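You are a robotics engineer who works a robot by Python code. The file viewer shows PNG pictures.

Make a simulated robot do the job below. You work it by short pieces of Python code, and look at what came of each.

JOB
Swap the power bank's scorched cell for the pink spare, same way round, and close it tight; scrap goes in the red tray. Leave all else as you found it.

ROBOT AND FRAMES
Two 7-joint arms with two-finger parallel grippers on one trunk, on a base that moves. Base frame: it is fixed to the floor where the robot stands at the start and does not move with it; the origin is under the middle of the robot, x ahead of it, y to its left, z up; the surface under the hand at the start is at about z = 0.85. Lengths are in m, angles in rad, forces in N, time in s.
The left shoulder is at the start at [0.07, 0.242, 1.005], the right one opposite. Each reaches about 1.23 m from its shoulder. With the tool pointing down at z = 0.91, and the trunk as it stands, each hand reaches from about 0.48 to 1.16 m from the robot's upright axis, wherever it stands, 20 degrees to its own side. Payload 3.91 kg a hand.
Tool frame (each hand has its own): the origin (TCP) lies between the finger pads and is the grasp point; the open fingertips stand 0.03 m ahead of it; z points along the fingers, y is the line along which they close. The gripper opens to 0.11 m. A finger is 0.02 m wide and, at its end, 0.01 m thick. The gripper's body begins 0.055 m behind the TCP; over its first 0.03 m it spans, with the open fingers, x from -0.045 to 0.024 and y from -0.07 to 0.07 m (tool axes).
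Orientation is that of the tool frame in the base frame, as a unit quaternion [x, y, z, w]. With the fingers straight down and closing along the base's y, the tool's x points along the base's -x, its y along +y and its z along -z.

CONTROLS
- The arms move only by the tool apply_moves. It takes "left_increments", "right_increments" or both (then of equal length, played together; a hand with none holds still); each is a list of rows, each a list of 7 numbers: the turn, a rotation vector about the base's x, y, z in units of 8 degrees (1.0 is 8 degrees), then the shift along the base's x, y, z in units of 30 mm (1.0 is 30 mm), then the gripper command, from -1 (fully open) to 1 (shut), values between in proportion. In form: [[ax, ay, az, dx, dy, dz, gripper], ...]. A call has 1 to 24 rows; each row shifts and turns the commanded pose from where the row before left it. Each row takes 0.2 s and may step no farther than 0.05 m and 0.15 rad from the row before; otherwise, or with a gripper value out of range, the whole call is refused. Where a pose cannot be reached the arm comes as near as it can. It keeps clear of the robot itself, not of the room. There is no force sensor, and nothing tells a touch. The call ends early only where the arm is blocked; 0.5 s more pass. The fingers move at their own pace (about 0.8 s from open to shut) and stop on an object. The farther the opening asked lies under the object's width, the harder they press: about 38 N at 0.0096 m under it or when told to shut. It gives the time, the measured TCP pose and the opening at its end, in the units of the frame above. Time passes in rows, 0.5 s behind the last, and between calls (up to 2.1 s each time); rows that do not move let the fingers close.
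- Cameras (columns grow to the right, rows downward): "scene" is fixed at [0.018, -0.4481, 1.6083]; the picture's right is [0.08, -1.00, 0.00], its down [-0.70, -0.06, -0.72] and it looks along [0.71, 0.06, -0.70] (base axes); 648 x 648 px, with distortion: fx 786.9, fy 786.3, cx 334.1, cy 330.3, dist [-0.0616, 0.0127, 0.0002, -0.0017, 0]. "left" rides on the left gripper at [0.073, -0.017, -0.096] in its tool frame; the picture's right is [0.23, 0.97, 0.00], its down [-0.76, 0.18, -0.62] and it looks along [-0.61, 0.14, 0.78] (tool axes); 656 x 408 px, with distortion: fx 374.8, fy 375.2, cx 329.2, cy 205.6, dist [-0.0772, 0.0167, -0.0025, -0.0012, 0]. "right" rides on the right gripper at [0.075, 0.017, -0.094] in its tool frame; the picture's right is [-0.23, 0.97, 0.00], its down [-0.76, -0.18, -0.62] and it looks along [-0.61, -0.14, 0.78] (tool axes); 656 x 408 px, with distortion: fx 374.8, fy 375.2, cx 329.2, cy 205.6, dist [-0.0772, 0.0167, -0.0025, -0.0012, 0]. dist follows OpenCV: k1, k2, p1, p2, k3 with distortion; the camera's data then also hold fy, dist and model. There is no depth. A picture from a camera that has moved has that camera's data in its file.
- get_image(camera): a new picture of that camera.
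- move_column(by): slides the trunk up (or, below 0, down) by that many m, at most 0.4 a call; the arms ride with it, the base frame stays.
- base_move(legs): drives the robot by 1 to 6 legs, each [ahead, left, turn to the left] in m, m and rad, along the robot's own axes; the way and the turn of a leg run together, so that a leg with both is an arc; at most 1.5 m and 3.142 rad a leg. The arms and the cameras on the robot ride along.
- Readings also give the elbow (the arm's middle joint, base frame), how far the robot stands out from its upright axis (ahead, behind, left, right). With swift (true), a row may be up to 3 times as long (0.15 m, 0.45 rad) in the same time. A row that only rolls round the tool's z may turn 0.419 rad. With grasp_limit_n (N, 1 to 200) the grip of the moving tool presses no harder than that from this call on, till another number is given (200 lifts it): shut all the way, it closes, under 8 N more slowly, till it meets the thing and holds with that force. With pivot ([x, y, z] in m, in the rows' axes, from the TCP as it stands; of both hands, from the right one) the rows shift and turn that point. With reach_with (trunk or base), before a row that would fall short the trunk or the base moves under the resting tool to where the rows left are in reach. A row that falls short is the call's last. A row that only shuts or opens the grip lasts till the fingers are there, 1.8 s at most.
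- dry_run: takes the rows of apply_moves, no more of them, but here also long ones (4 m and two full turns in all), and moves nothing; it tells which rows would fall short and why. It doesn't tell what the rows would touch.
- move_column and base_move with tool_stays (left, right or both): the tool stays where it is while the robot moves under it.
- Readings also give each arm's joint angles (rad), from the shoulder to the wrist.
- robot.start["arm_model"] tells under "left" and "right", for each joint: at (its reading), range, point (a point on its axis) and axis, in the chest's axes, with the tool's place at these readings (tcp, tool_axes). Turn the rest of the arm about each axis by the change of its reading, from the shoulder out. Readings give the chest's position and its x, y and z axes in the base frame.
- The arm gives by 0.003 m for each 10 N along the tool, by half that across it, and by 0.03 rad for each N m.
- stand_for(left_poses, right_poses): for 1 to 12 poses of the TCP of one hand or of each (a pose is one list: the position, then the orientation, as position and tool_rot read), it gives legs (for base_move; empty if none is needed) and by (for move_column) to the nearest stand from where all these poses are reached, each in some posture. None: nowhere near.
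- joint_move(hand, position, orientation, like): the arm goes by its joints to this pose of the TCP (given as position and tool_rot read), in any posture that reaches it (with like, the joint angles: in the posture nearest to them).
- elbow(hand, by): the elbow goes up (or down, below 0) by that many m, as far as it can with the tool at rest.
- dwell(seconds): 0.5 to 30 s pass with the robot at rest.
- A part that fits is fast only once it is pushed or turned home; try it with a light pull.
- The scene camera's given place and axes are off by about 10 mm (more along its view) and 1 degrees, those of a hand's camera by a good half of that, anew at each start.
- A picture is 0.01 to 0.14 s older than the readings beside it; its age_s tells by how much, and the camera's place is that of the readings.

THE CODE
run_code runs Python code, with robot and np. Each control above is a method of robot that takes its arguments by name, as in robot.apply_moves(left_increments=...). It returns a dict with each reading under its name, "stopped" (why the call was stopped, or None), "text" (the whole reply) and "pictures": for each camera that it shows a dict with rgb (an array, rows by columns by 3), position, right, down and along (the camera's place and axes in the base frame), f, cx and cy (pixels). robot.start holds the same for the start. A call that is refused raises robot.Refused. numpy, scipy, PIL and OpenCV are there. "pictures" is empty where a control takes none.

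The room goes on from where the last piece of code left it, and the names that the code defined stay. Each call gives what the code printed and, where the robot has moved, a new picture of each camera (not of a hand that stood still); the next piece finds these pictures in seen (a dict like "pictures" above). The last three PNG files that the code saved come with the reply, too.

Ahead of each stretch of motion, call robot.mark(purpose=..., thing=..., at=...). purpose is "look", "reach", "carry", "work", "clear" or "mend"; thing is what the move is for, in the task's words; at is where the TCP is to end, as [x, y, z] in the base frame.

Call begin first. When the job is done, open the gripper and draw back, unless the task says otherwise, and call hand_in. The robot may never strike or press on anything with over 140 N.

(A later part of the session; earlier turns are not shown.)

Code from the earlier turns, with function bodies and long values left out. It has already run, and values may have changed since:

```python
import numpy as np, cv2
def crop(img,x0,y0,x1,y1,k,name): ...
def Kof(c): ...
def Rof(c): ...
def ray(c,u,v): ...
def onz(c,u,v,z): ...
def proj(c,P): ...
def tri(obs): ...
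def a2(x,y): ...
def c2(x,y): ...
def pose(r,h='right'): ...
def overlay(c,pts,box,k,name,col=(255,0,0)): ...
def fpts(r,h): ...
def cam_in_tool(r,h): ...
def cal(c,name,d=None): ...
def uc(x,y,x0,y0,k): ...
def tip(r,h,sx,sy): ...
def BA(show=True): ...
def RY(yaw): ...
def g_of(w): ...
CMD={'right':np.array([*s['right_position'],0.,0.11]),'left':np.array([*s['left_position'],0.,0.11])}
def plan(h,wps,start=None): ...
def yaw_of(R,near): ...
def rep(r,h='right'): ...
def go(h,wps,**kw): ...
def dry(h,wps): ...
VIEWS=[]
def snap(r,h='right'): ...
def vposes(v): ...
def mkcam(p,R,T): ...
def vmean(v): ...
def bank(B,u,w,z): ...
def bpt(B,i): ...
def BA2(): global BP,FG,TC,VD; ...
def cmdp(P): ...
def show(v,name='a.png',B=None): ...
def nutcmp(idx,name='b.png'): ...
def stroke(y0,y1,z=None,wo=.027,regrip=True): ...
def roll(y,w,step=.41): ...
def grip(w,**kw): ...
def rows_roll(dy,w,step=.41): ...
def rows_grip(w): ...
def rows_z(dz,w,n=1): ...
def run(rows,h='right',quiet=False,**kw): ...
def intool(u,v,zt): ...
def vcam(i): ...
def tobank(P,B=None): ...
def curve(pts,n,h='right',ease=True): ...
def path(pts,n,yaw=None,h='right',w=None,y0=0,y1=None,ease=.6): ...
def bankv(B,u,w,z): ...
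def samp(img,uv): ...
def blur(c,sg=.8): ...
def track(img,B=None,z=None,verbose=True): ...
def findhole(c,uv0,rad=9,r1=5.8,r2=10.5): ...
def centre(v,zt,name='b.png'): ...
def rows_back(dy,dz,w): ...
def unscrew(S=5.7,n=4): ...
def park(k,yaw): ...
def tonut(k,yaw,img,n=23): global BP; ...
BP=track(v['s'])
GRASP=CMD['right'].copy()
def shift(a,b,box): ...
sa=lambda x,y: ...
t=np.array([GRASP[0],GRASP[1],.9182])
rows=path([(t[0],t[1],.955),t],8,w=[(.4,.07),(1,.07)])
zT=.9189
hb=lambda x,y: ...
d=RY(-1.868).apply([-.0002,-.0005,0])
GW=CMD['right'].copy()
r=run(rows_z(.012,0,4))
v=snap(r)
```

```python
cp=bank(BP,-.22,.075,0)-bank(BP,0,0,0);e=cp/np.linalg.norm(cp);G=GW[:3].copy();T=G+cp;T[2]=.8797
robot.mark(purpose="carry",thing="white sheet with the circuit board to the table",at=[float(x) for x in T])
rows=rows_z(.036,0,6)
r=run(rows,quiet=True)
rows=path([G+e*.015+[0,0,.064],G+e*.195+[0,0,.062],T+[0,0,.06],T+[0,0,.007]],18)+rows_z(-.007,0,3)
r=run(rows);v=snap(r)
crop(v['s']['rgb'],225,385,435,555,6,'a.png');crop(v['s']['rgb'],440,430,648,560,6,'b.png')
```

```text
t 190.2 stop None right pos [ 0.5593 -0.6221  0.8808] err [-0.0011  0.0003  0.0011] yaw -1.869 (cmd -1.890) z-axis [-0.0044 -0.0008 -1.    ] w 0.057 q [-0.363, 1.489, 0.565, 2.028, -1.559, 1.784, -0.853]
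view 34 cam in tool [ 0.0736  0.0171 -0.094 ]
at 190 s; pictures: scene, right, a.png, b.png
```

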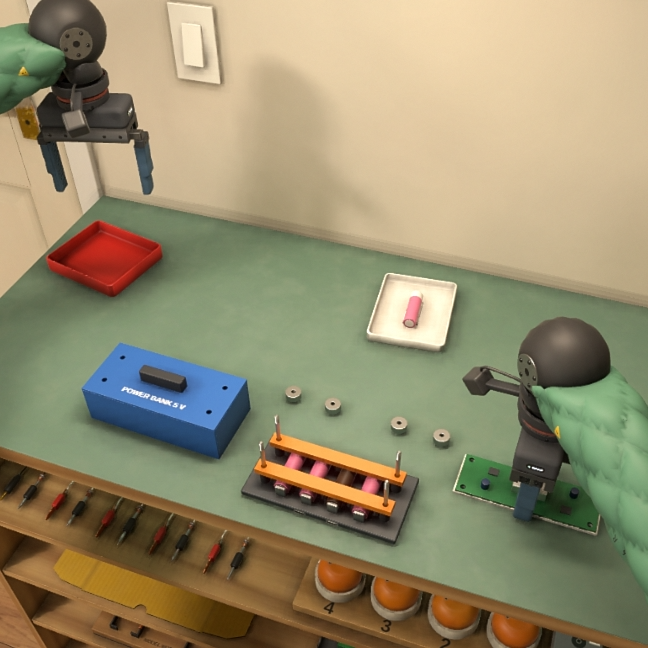

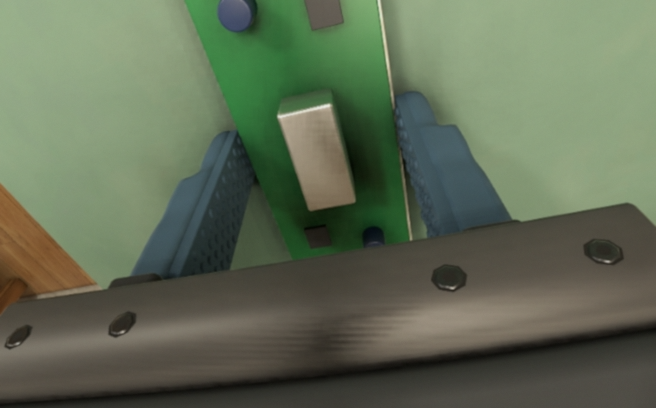

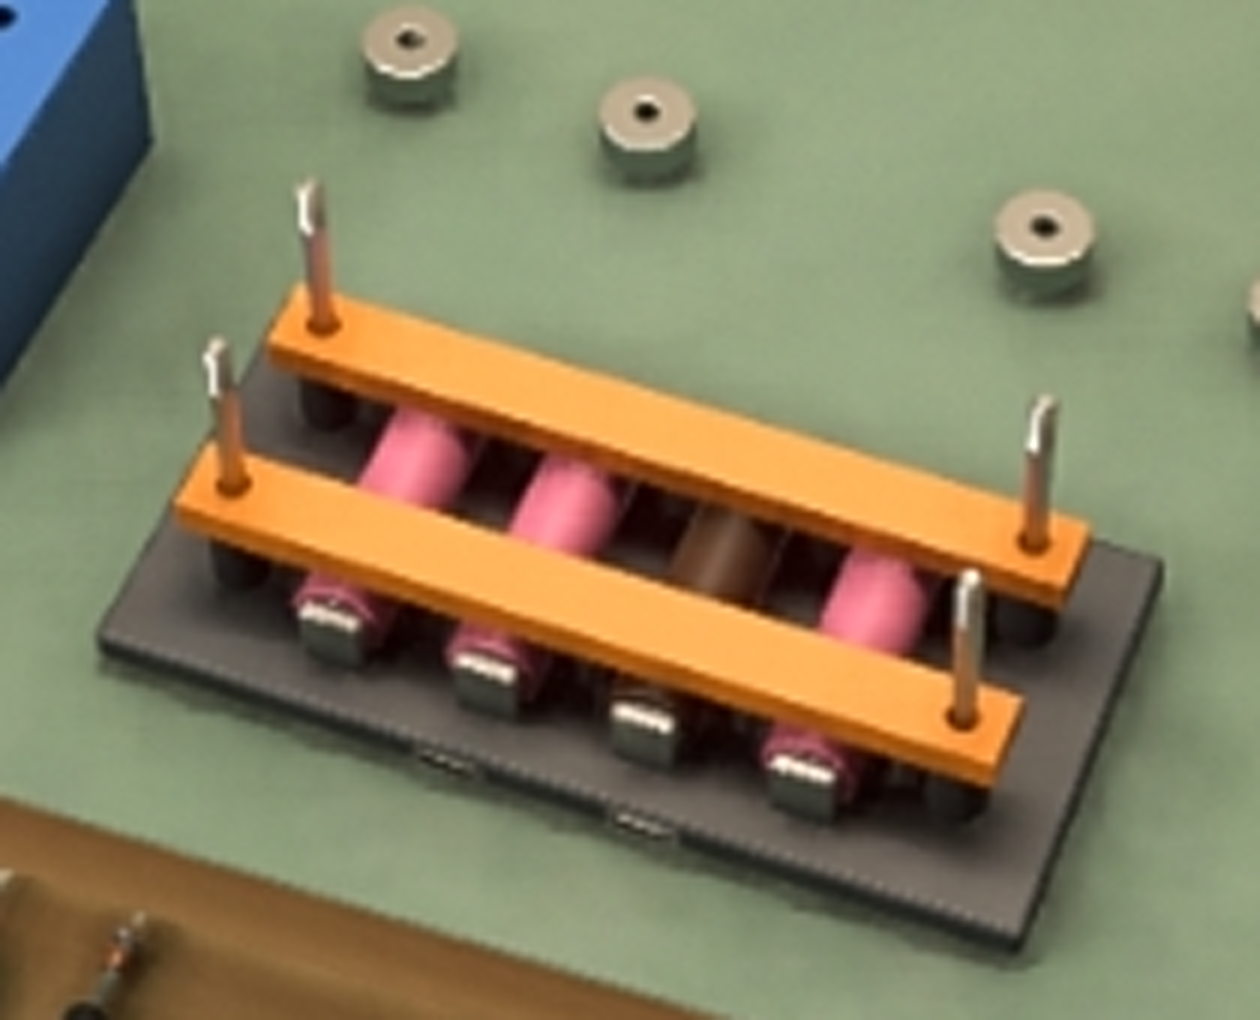

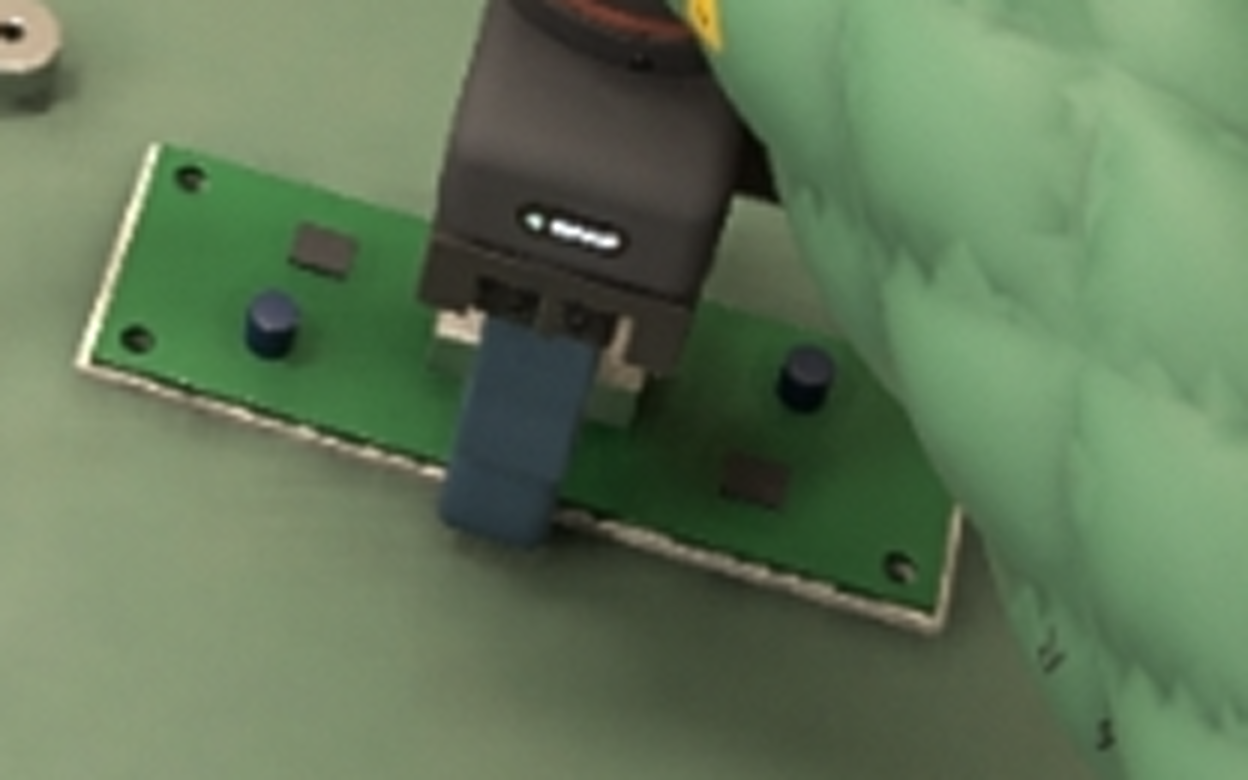

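```python
S34=cal(VIEWS[34]['s'],'scene')
for nm,p in dict(nNL=(174,500),nNR=(998,754),nFR=(1024,700),nFL=(209,443),fNL=(267,342),fNR=(1067,585),fFR=(1091,527),fFL=(300,285),hNL=(233,483),hNR=(962,715),hFL=(323,323),hFR=(1034,543)).items():
    print(nm,tobank(onz(S34,*sa(*p),.8888)))
SHEET=CMD['right'].copy();c=SHEET.copy();ISH=34
robot.mark(purpose="clear",thing="white sheet with the circuit board",at=[float(c[0]),float(c[1]),.92])
r=run(rows_grip(.07),quiet=True)
t=cmdp(bank(BP,0,-.021,.9135));dv=t[:2]-c[:2];e=dv/np.linalg.norm(dv)
robot.mark(purpose="reach",thing="near orange clamp bar",at=[float(x) for x in t])
rows=path([(c[0],c[1],.915),(*(c[:2]+e*.07),.972),(*(t[:2]-e*.04),.978),(t[0],t[1],.945),t],18,w=[(.2,.07),(.6,.026),(1,.026)])
r=run(rows);v=snap(r)
crop(v['s']['rgb'],265,425,385,525,10,'a.png');crop(v['c']['rgb'],180,0,480,270,5,'b.png');crop(v['s']['rgb'],440,430,648,560,6,'c.png')
```

```text
nNL [ 0.0819 -0.0298  0.8888]
nNR [-0.083  -0.0275  0.8888]
nFR [-0.0837 -0.0146  0.8888]
nFL [ 0.0815 -0.015   0.8888]
fNL [0.0815 0.0116 0.8888]
fNR [-0.0832  0.0127  0.8888]
fFR [-0.0833  0.0271  0.8888]
fFL [0.0815 0.0271 0.8888]
hNL [ 0.0731 -0.022   0.8888]
hNR [-0.0742 -0.0218  0.8888]
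hFL [0.0732 0.0199 0.8888]
hFR [-0.0744  0.0197  0.8888]
t 195.0 stop None right pos [ 0.5315 -0.385   0.9132] err [-0.0019 -0.001   0.0002] yaw -1.872 (cmd -1.890) z-axis [-0.0076 -0.0031 -1.    ] w 0.0259 q [-0.494, 1.894, 0.621, 2.32, -1.299, 1.457, -0.367]
view 35 cam in tool [ 0.0738  0.0176 -0.0944]
at 195 s; pictures: scene, right, a.png, b.png, c.png
```

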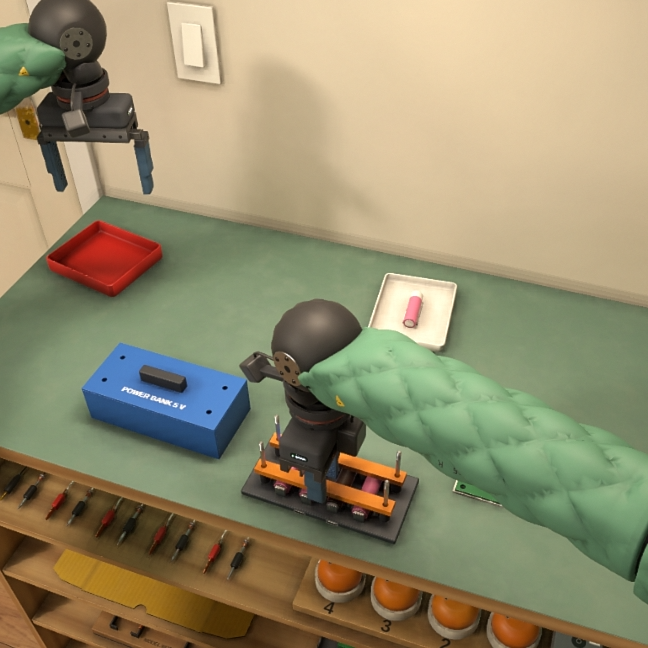

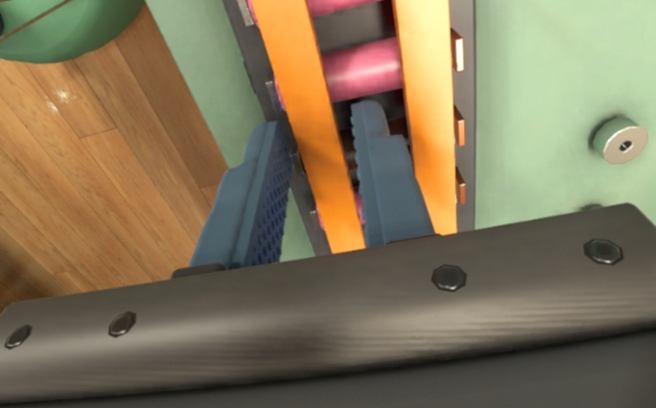

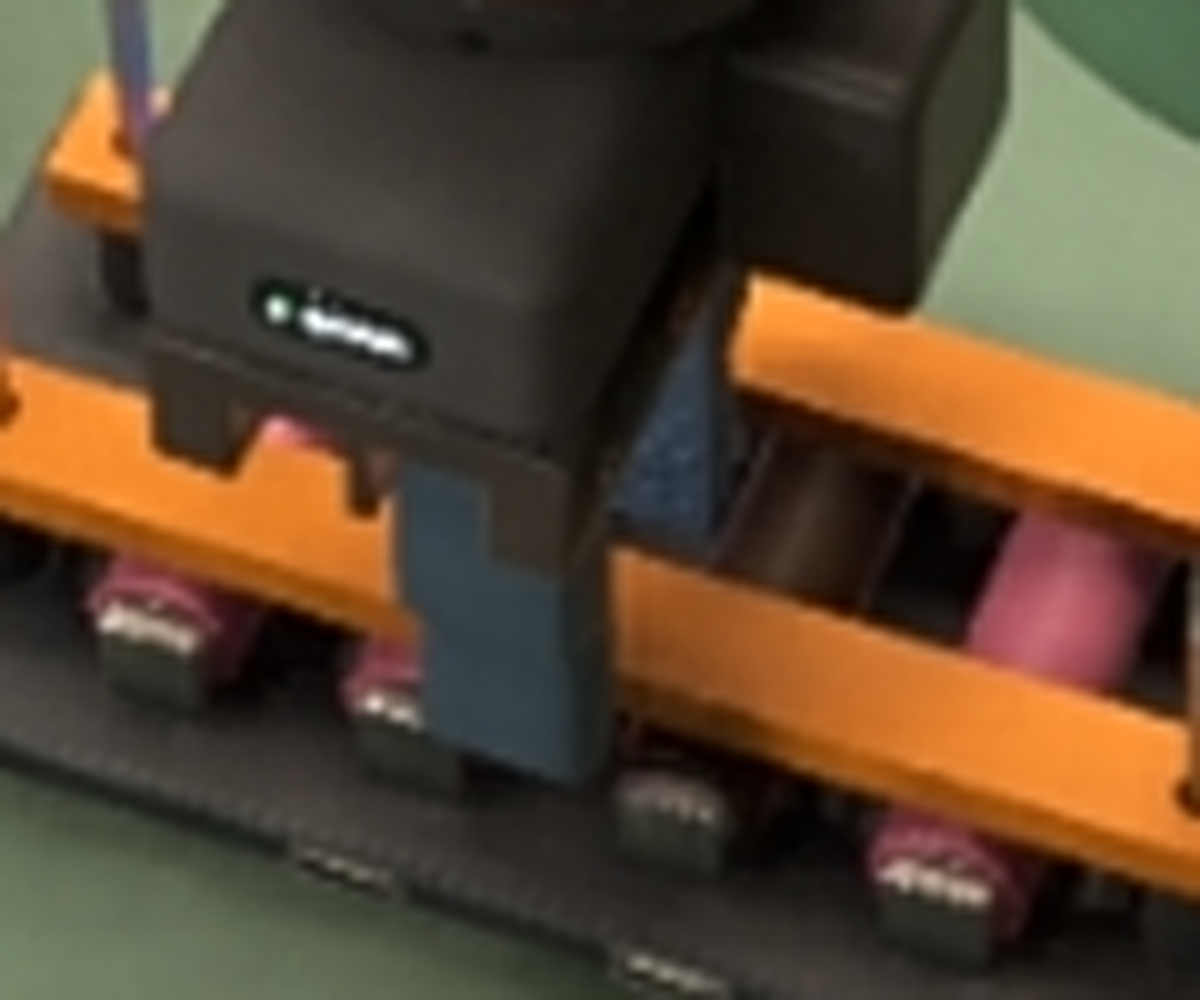

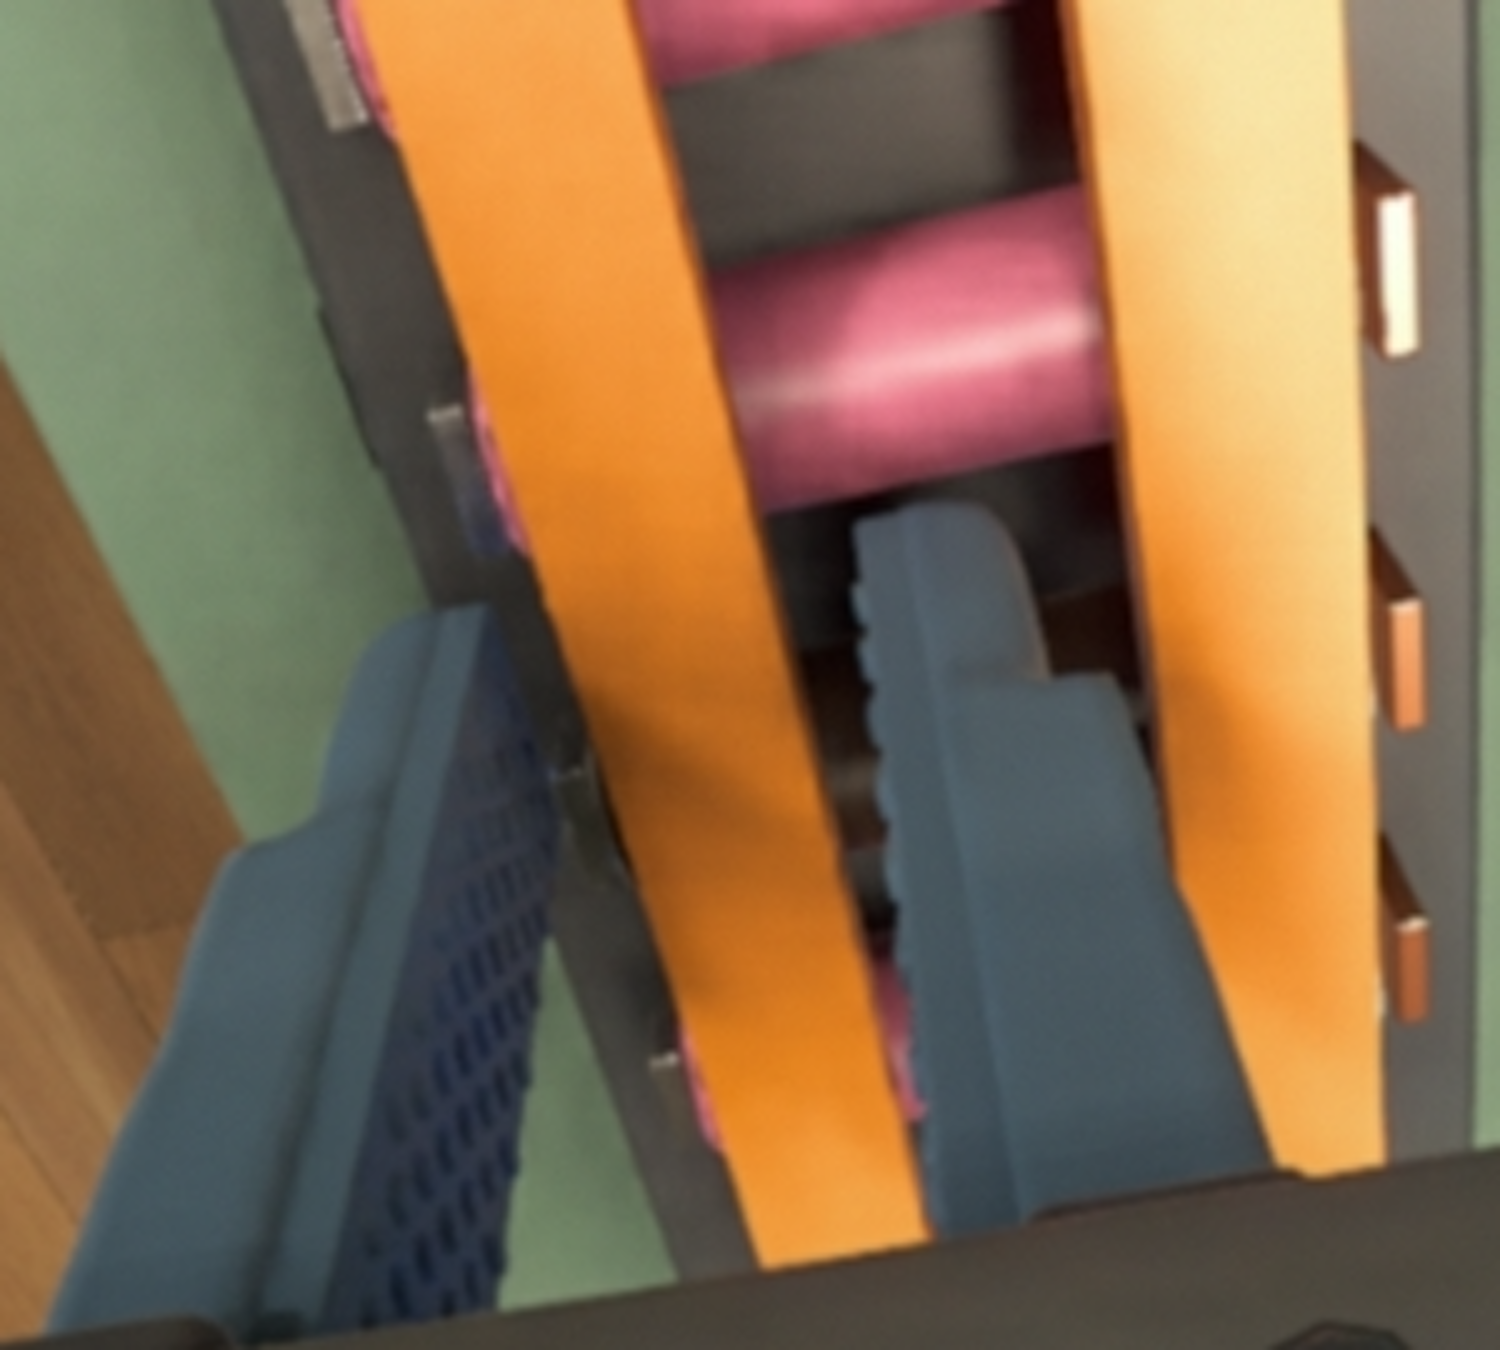

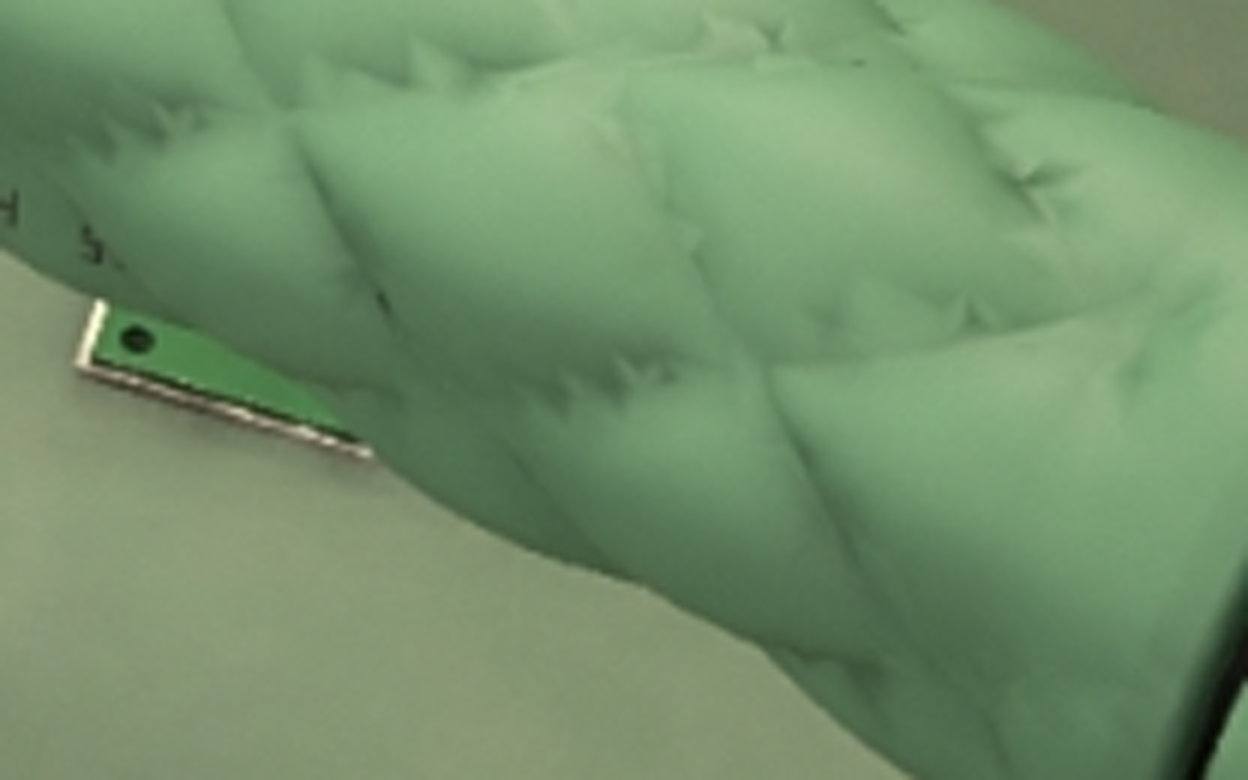

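```python
zT=vmean(VIEWS[35])[0][2];print(vmean(VIEWS[35])[0])
for z in(.888,):
  for nm,pts in(('n near',[(355,0),(548,600),(763,1268)]),('n far',[(628,0),(762,560),(925,1230)]),('f near',[(1077,0),(1120,400),(1166,800)]),('f far',[(1343,0),(1368,600),(1386,1150)])):
    E=np.array([intool(*hb(x,y),zT-z) for x,y in pts]);print(nm,np.polyfit(E[:,0],E[:,1],1))
```

```text
[ 0.5318 -0.3856  0.9133]
n near [-0.0023 -0.0085]
n far [-0.0012  0.0071]
f near [0.0027 0.033 ]
f far [-0.0049  0.0489]
at 195 s; pictures: none, as the robot has not moved
```

```python
print([tobank(onz(S34,*p,.85)) for p in[(225,518),(342,554),(600,632)]])
d=RY(-1.868).apply([0,-.0006,0])
r=run([[0,0,0,d[0]/.03,d[1]/.03,0,g_of(.022)]]+rows_grip(0),grasp_limit_n=25);v=snap(r)
GB={'N':CMD['right'].copy()};IB={'N':len(VIEWS)-1};TB={}
cp=bank(BP,-.215,-.014,0)-bank(BP,0,0,0);BARCP=cp;e=cp/np.linalg.norm(cp);G=GB['N'][:3].copy();T=G+cp;T[2]=G[2]-.0315
robot.mark(purpose="carry",thing="near orange clamp bar to the table",at=[float(x) for x in T])
r=run(rows_z(.004,0,1)+rows_z(.048,0,7));v=snap(r)
crop(v['s']['rgb'],225,385,435,555,6,'a.png')
```

```text
[array([ 0.0971, -0.0805,  0.85  ]), array([-0.0442, -0.0754,  0.85  ]), array([-0.3237, -0.0662,  0.85  ])]
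t 196.1 stop None right pos [ 0.5299 -0.3831  0.9137] err [-0.0029  0.0007  0.0007] yaw -1.870 (cmd -1.890) z-axis [-0.004  0.002 -1.   ] w 0.0151 q [-0.49, 1.888, 0.621, 2.321, -1.299, 1.456, -0.367]
view 36 cam in tool [ 0.0739  0.0186 -0.094 ]
t 198.1 stop None right pos [ 0.5315 -0.3858  0.9662] err [-0.0013 -0.002   0.0012] yaw -1.870 (cmd -1.890) z-axis [-0.0024  0.0032 -1.    ] w 0.015 q [-0.436, 1.899, 0.672, 2.293, -1.216, 1.527, -0.382]
view 37 cam in tool [ 0.076   0.0164 -0.0935]
at 198 s; pictures: scene, right, a.png
```

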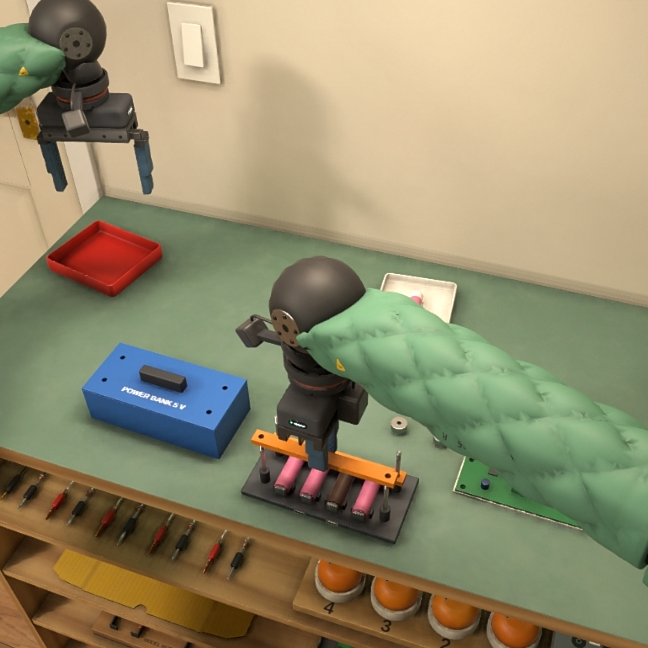

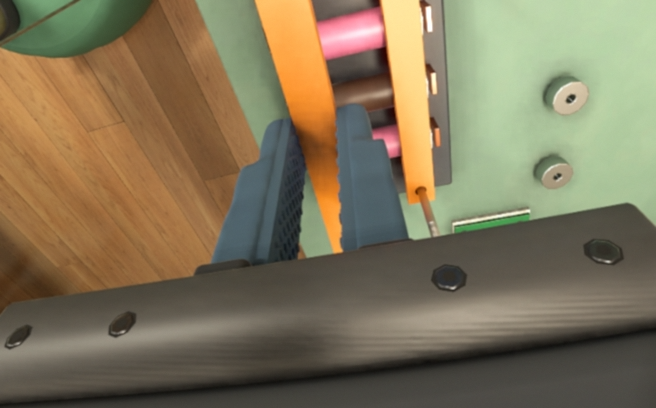

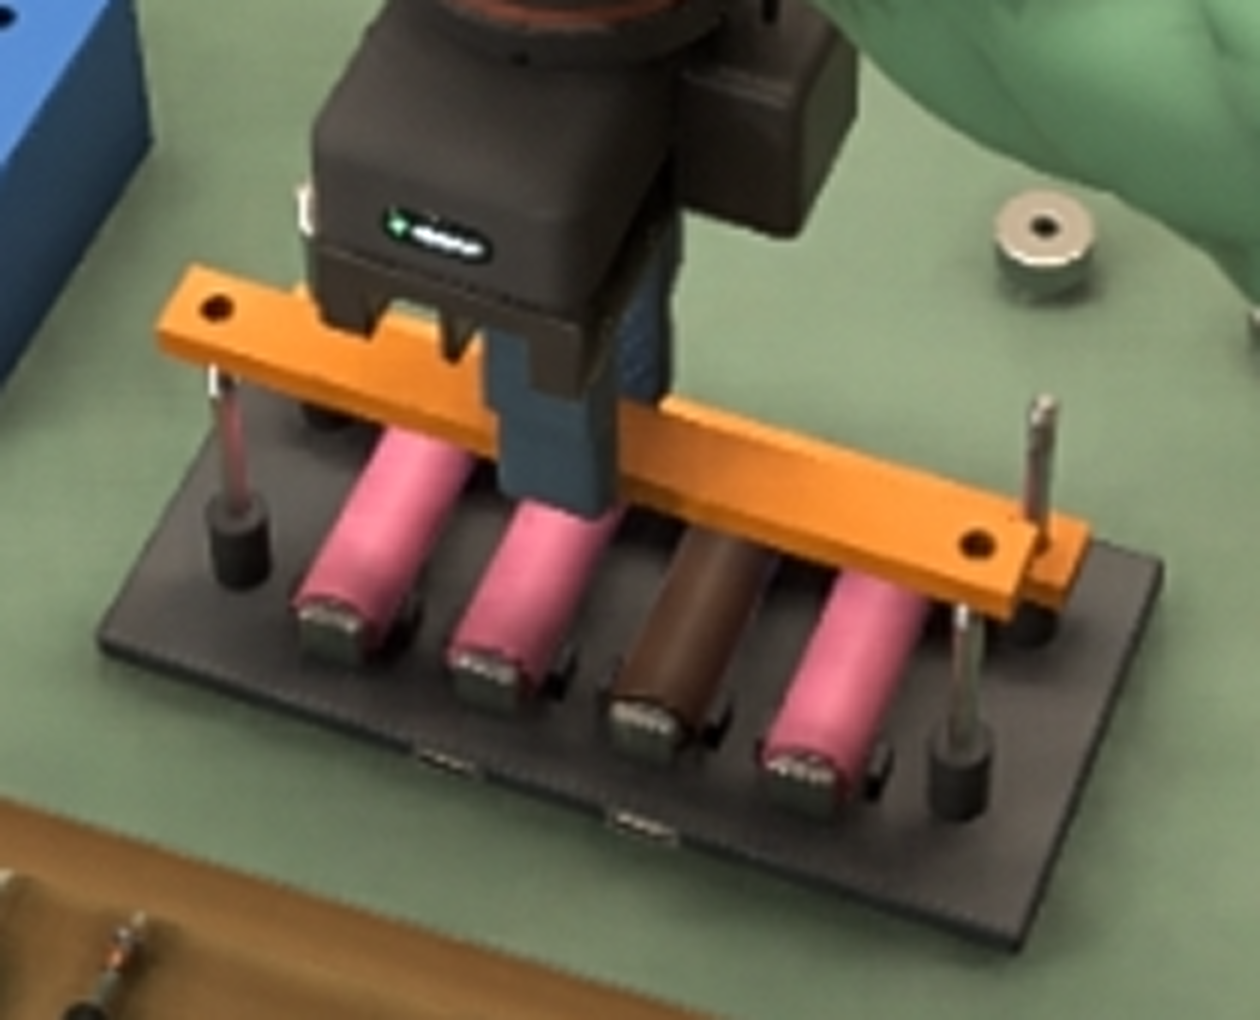

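```python
rows=path([G+e*.02+[0,0,.066],G+e*.19+[0,0,.064],T+[0,0,.055],T+[0,0,.006]],15)+rows_z(-.006,0,3)
r=run(rows);v=snap(r);print(vmean(v)[0]-CMD['right'][:3])
crop(v['s']['rgb'],420,450,648,620,5,'a.png')
```

```text
t 202.3 stop None right pos [ 0.4548 -0.5862  0.8831] err [-0.0017 -0.0009  0.0016] yaw -1.872 (cmd -1.890) z-axis [-0.0028  0.0004 -1.    ] w 0.015 q [-0.606, 1.295, 0.927, 2.262, -1.562, 1.943, -0.775]
view 38 cam in tool [ 0.0754  0.0172 -0.0949]
[-0.0014 -0.0007  0.0019]
at 202 s; pictures: scene, right, a.png
```

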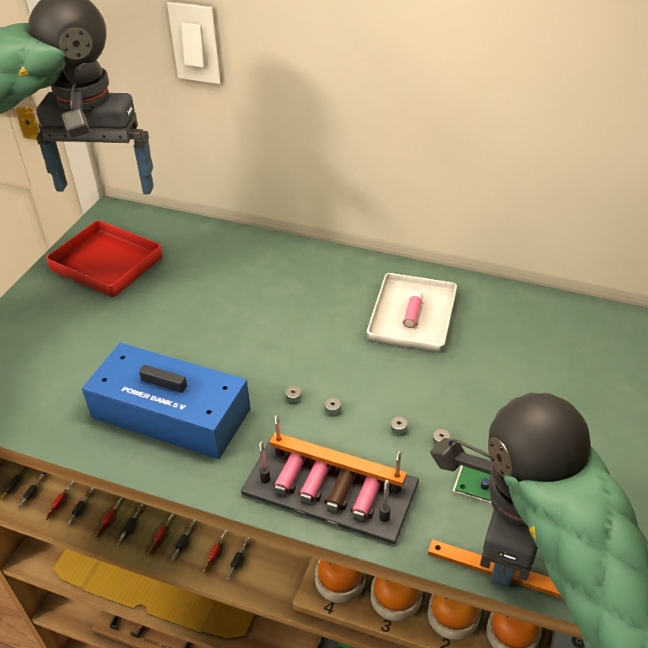

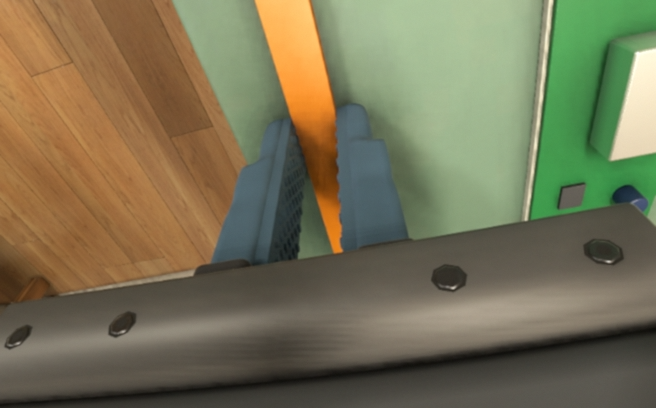

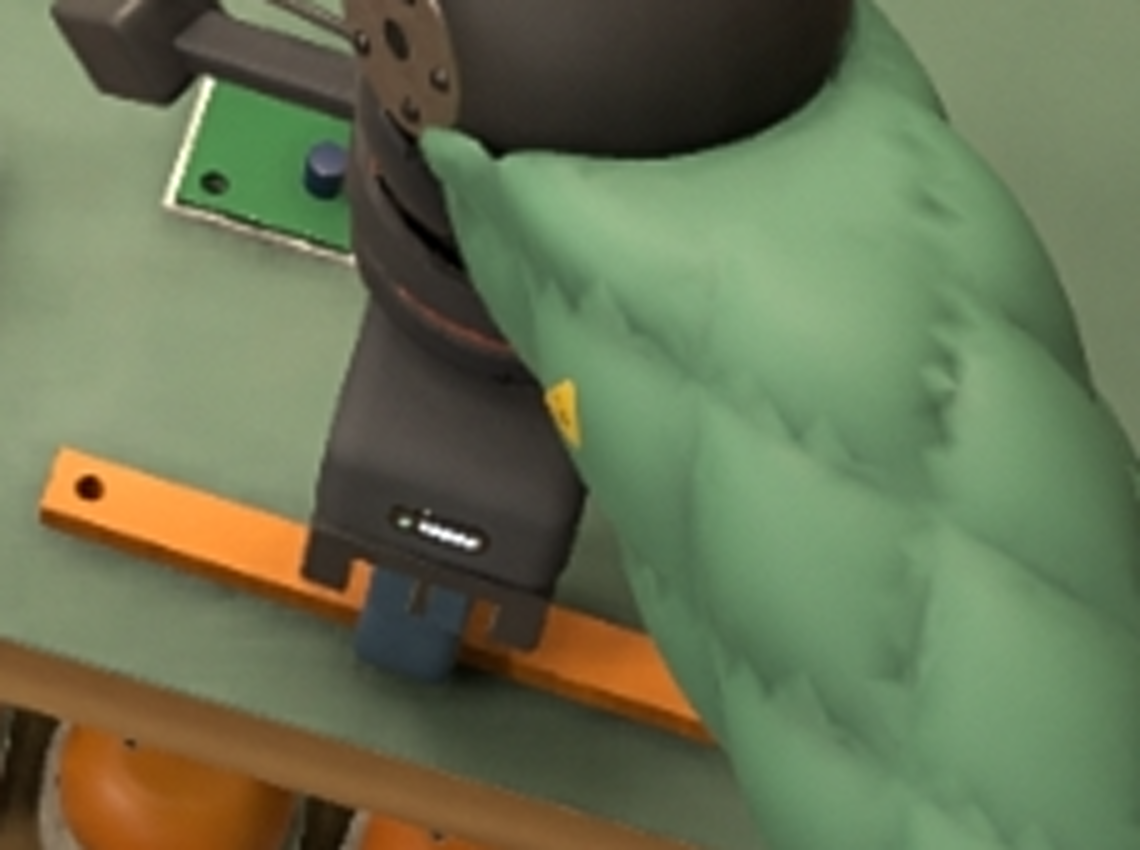

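```python
TB['N']=CMD['right'].copy();c=CMD['right'].copy();ITB={'N':38}
robot.mark(purpose="clear",thing="near orange clamp bar",at=[float(c[0]),float(c[1]),.92])
r=run(rows_grip(.026),quiet=True)
t=GB['N'][:3]+bank(BP,0,.0417,0)-bank(BP,0,0,0);dv=t[:2]-c[:2];e=dv/np.linalg.norm(dv)
robot.mark(purpose="reach",thing="far orange clamp bar",at=[float(x) for x in t])
rows=path([(c[0],c[1],.915),(*(c[:2]+e*.07),.972),(*(t[:2]-e*.04),.978),(t[0],t[1],.945),t],17)
r=run(rows);v=snap(r)
crop(v['c']['rgb'],130,0,430,270,5,'b.png');print(vmean(v)[0])
```

```text
t 206.7 stop None right pos [ 0.5698 -0.3958  0.9117] err [-0.0029  0.0002 -0.0013] yaw -1.872 (cmd -1.890) z-axis [-0.004  0.002 -1.   ] w 0.0261 q [-0.74, 1.866, 0.873, 2.236, -1.339, 1.52, -0.396]
view 39 cam in tool [ 0.0741  0.0174 -0.0957]
[ 0.57   -0.3963  0.9125]
at 207 s; pictures: scene, right, b.png
```

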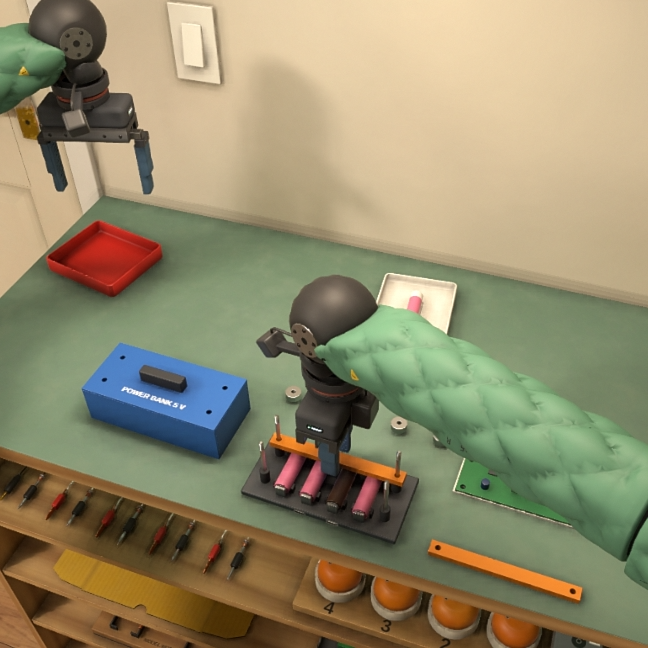

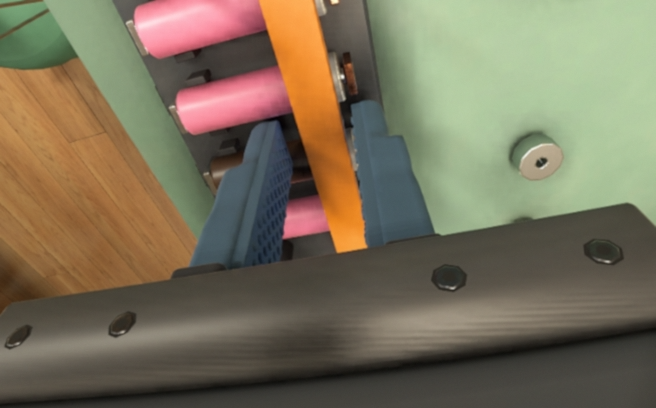

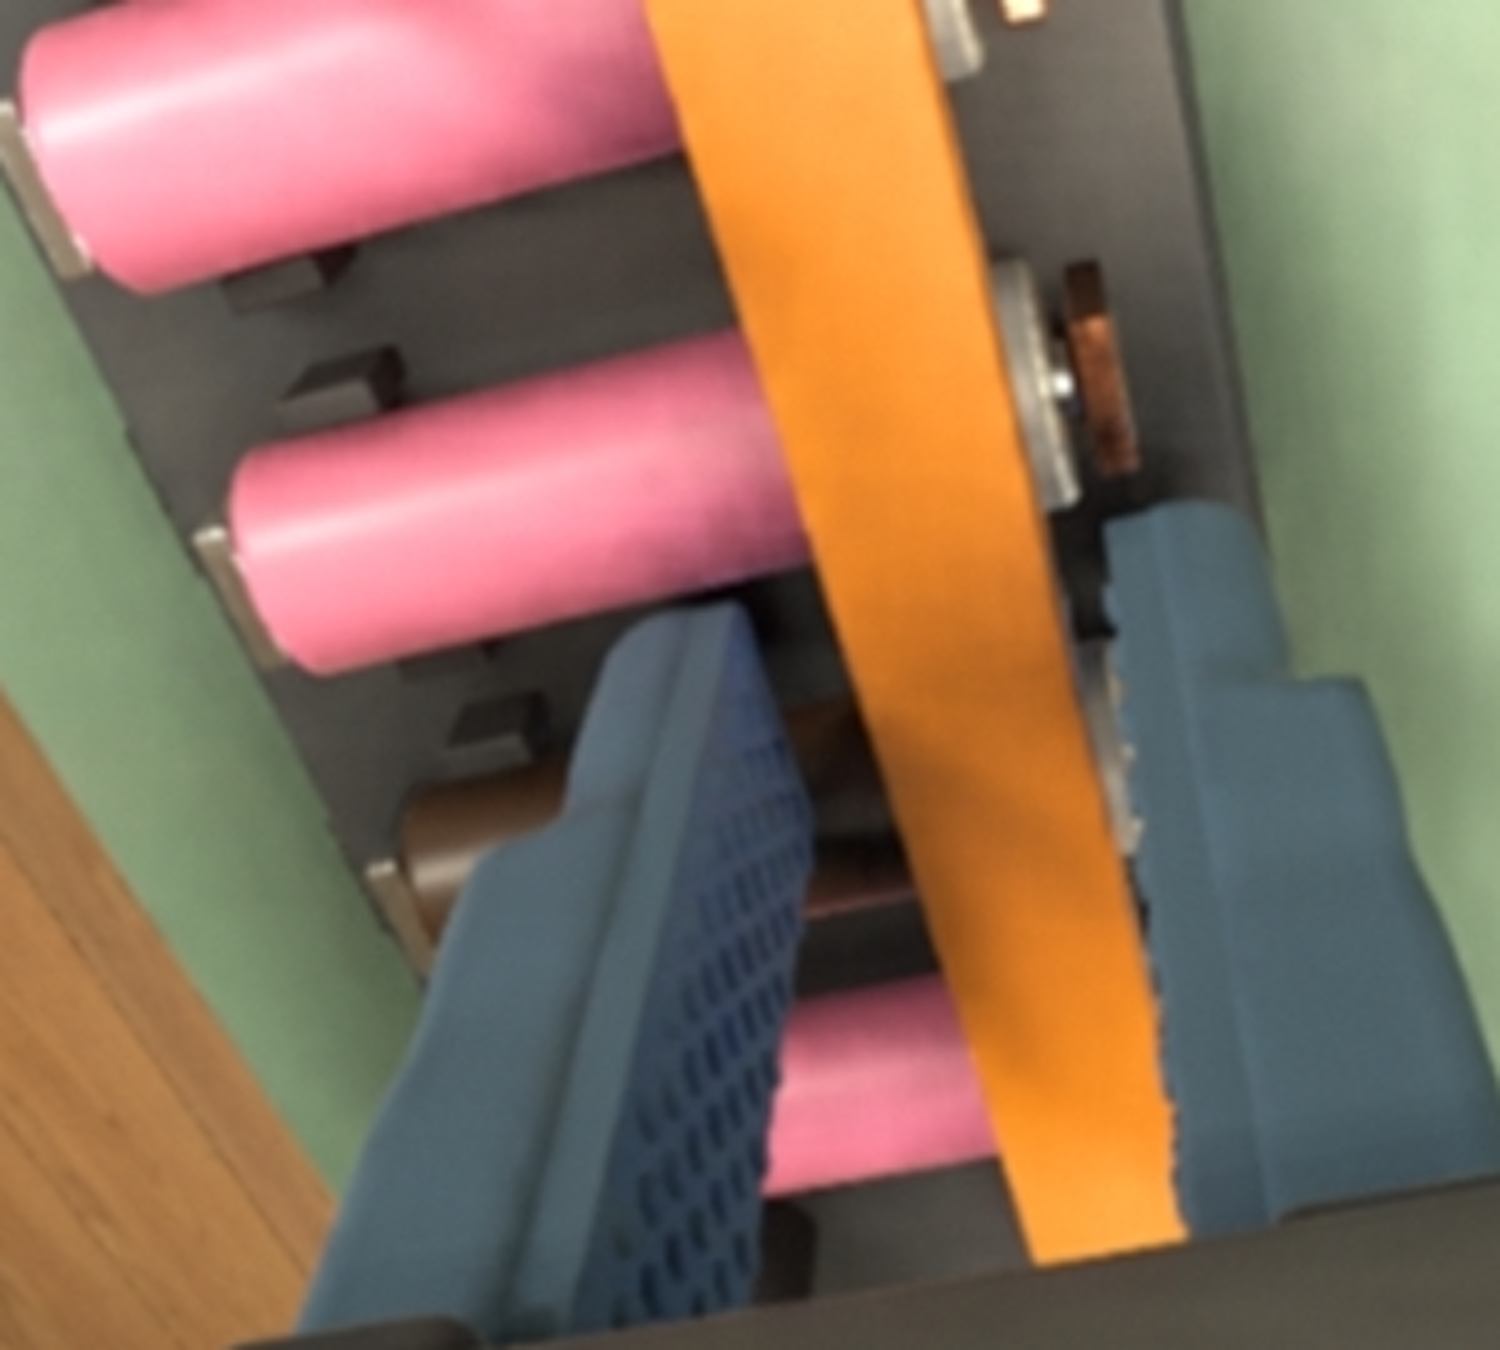

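```python
zT=.913;hb=lambda x,y:uc(x,y,130,0,5);ed=[]
for nm,pts in(('near',[(643,0),(828,600),(1035,1262)]),('far',[(918,0),(1050,560),(1145,960)])):
    E=np.array([intool(*hb(x,y),zT-.888) for x,y in pts]);ed.append(np.polyfit(E[:,0],E[:,1],1));print(nm,ed[-1])
yo=np.mean(ed,0)[1];assert abs(yo)<.003
d=RY(-1.868).apply([0,yo*.85,0])
r=run([[0,0,0,d[0]/.03,d[1]/.03,0,g_of(.022)]]+rows_grip(0),grasp_limit_n=25);v=snap(r)
GB['F']=CMD['right'].copy();IB['F']=len(VIEWS)-1
cp=BARCP;e=cp/np.linalg.norm(cp);G=GB['F'][:3].copy();T=G+cp;T[2]=G[2]-.0315
robot.mark(purpose="carry",thing="far orange clamp bar to the table",at=[float(x) for x in T])
r=run(rows_z(.004,0,1)+rows_z(.048,0,7));v=snap(r)
crop(v['s']['rgb'],225,385,435,555,6,'a.png')
```

```text
near [-0.0023 -0.0063]
far [-0.0067  0.0098]
t 207.6 stop None right pos [ 0.5722 -0.3963  0.9136] err [-0.0019  0.0001  0.0006] yaw -1.867 (cmd -1.890) z-axis [-0.0072 -0.0004 -1.    ] w 0.0148 q [-0.74, 1.871, 0.871, 2.231, -1.337, 1.522, -0.4]
view 40 cam in tool [ 0.0738  0.0167 -0.0929]
t 209.7 stop None right pos [ 0.5723 -0.3959  0.9653] err [-0.0018  0.0005  0.0003] yaw -1.870 (cmd -1.890) z-axis [-0.0044 -0.0008 -1.    ] w 0.0148 q [-0.667, 1.89, 0.894, 2.203, -1.258, 1.585, -0.412]
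view 41 cam in tool [ 0.0738  0.0171 -0.0929]
at 210 s; pictures: scene, right, a.png
```

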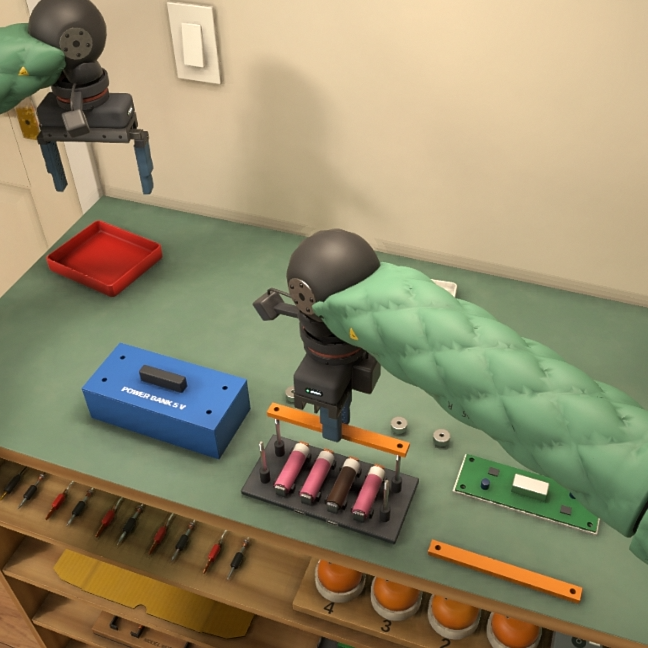

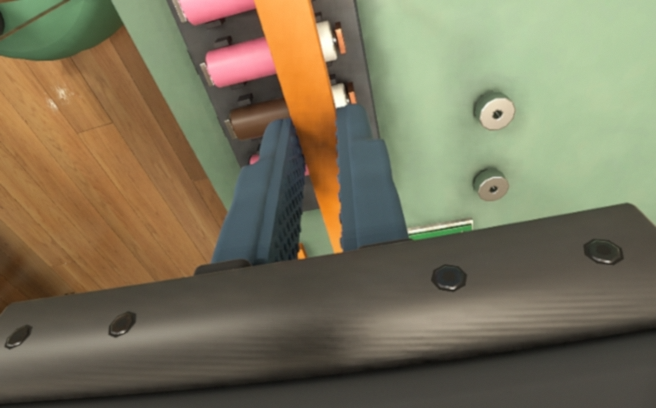

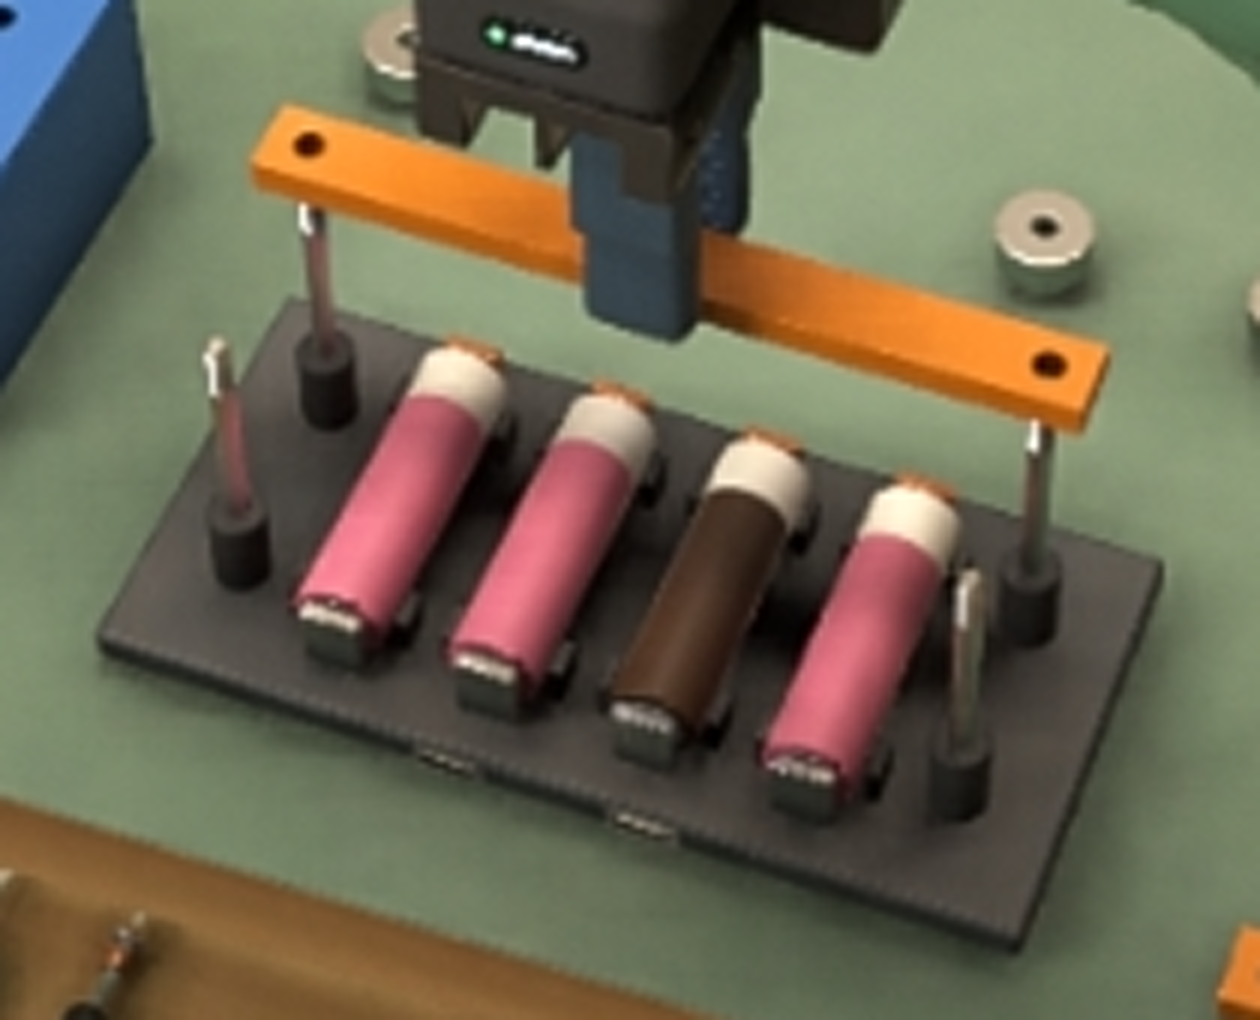

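```python
rows=path([G+e*.02+[0,0,.066],G+e*.19+[0,0,.064],T+[0,0,.055],T+[0,0,.006]],15)+rows_z(-.006,0,3)
r=run(rows);v=snap(r);print(vmean(v)[0]-CMD['right'][:3])
TB['F']=CMD['right'].copy();c=CMD['right'].copy();ITB['F']=len(VIEWS)-1
robot.mark(purpose="clear",thing="far orange clamp bar",at=[float(c[0]),float(c[1]),.92])
r=run(rows_grip(.026),quiet=True)
OFF=np.array([-.0022,-.0005,.0005]);YO=.02
t=cmdp(bank(BP,-.016,0,.920));dv=t[:2]-c[:2];e=dv/np.linalg.norm(dv)
robot.mark(purpose="reach",thing="scorched cell",at=[float(t[0]),float(t[1]),.897])
rows=path([(c[0],c[1],.915),(*(c[:2]+e*.06),.972),(*(t[:2]-e*.04),.978),(t[0],t[1],.95),t],18,yaw=BP['th']-YO,y0=3,y1=15,w=[(.2,.026),(.8,.021),(1,.021)])
r=run(rows);v=snap(r)
crop(v['c']['rgb'],180,0,480,270,5,'b.png');print(vmean(v)[0])
crop(VIEWS[-2]['s']['rgb'],225,385,435,555,6,'a.png')
```

```text
t 213.6 stop None right pos [ 0.4963 -0.5977  0.8829] err [-0.0015  0.0002  0.0014] yaw -1.870 (cmd -1.890) z-axis [-0.002 -0.004 -1.   ] w 0.0148 q [-0.602, 1.381, 0.871, 2.178, -1.564, 1.871, -0.796]
view 42 cam in tool [ 0.0747  0.0162 -0.0942]
[-0.0019  0.0002  0.0015]
t 218.5 stop None right pos [ 0.5453 -0.4055  0.9208] err [-0.0028 -0.0001  0.0013] yaw -0.301 (cmd -0.317) z-axis [-0.0003 -0.002  -1.    ] w 0.0209 q [-0.695, 1.81, 0.869, 2.276, -1.339, 1.571, -1.965]
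view 43 cam in tool [ 0.0731  0.017  -0.0939]
[ 0.5463 -0.4057  0.9207]
at 218 s; pictures: scene, right, b.png, a.png
```

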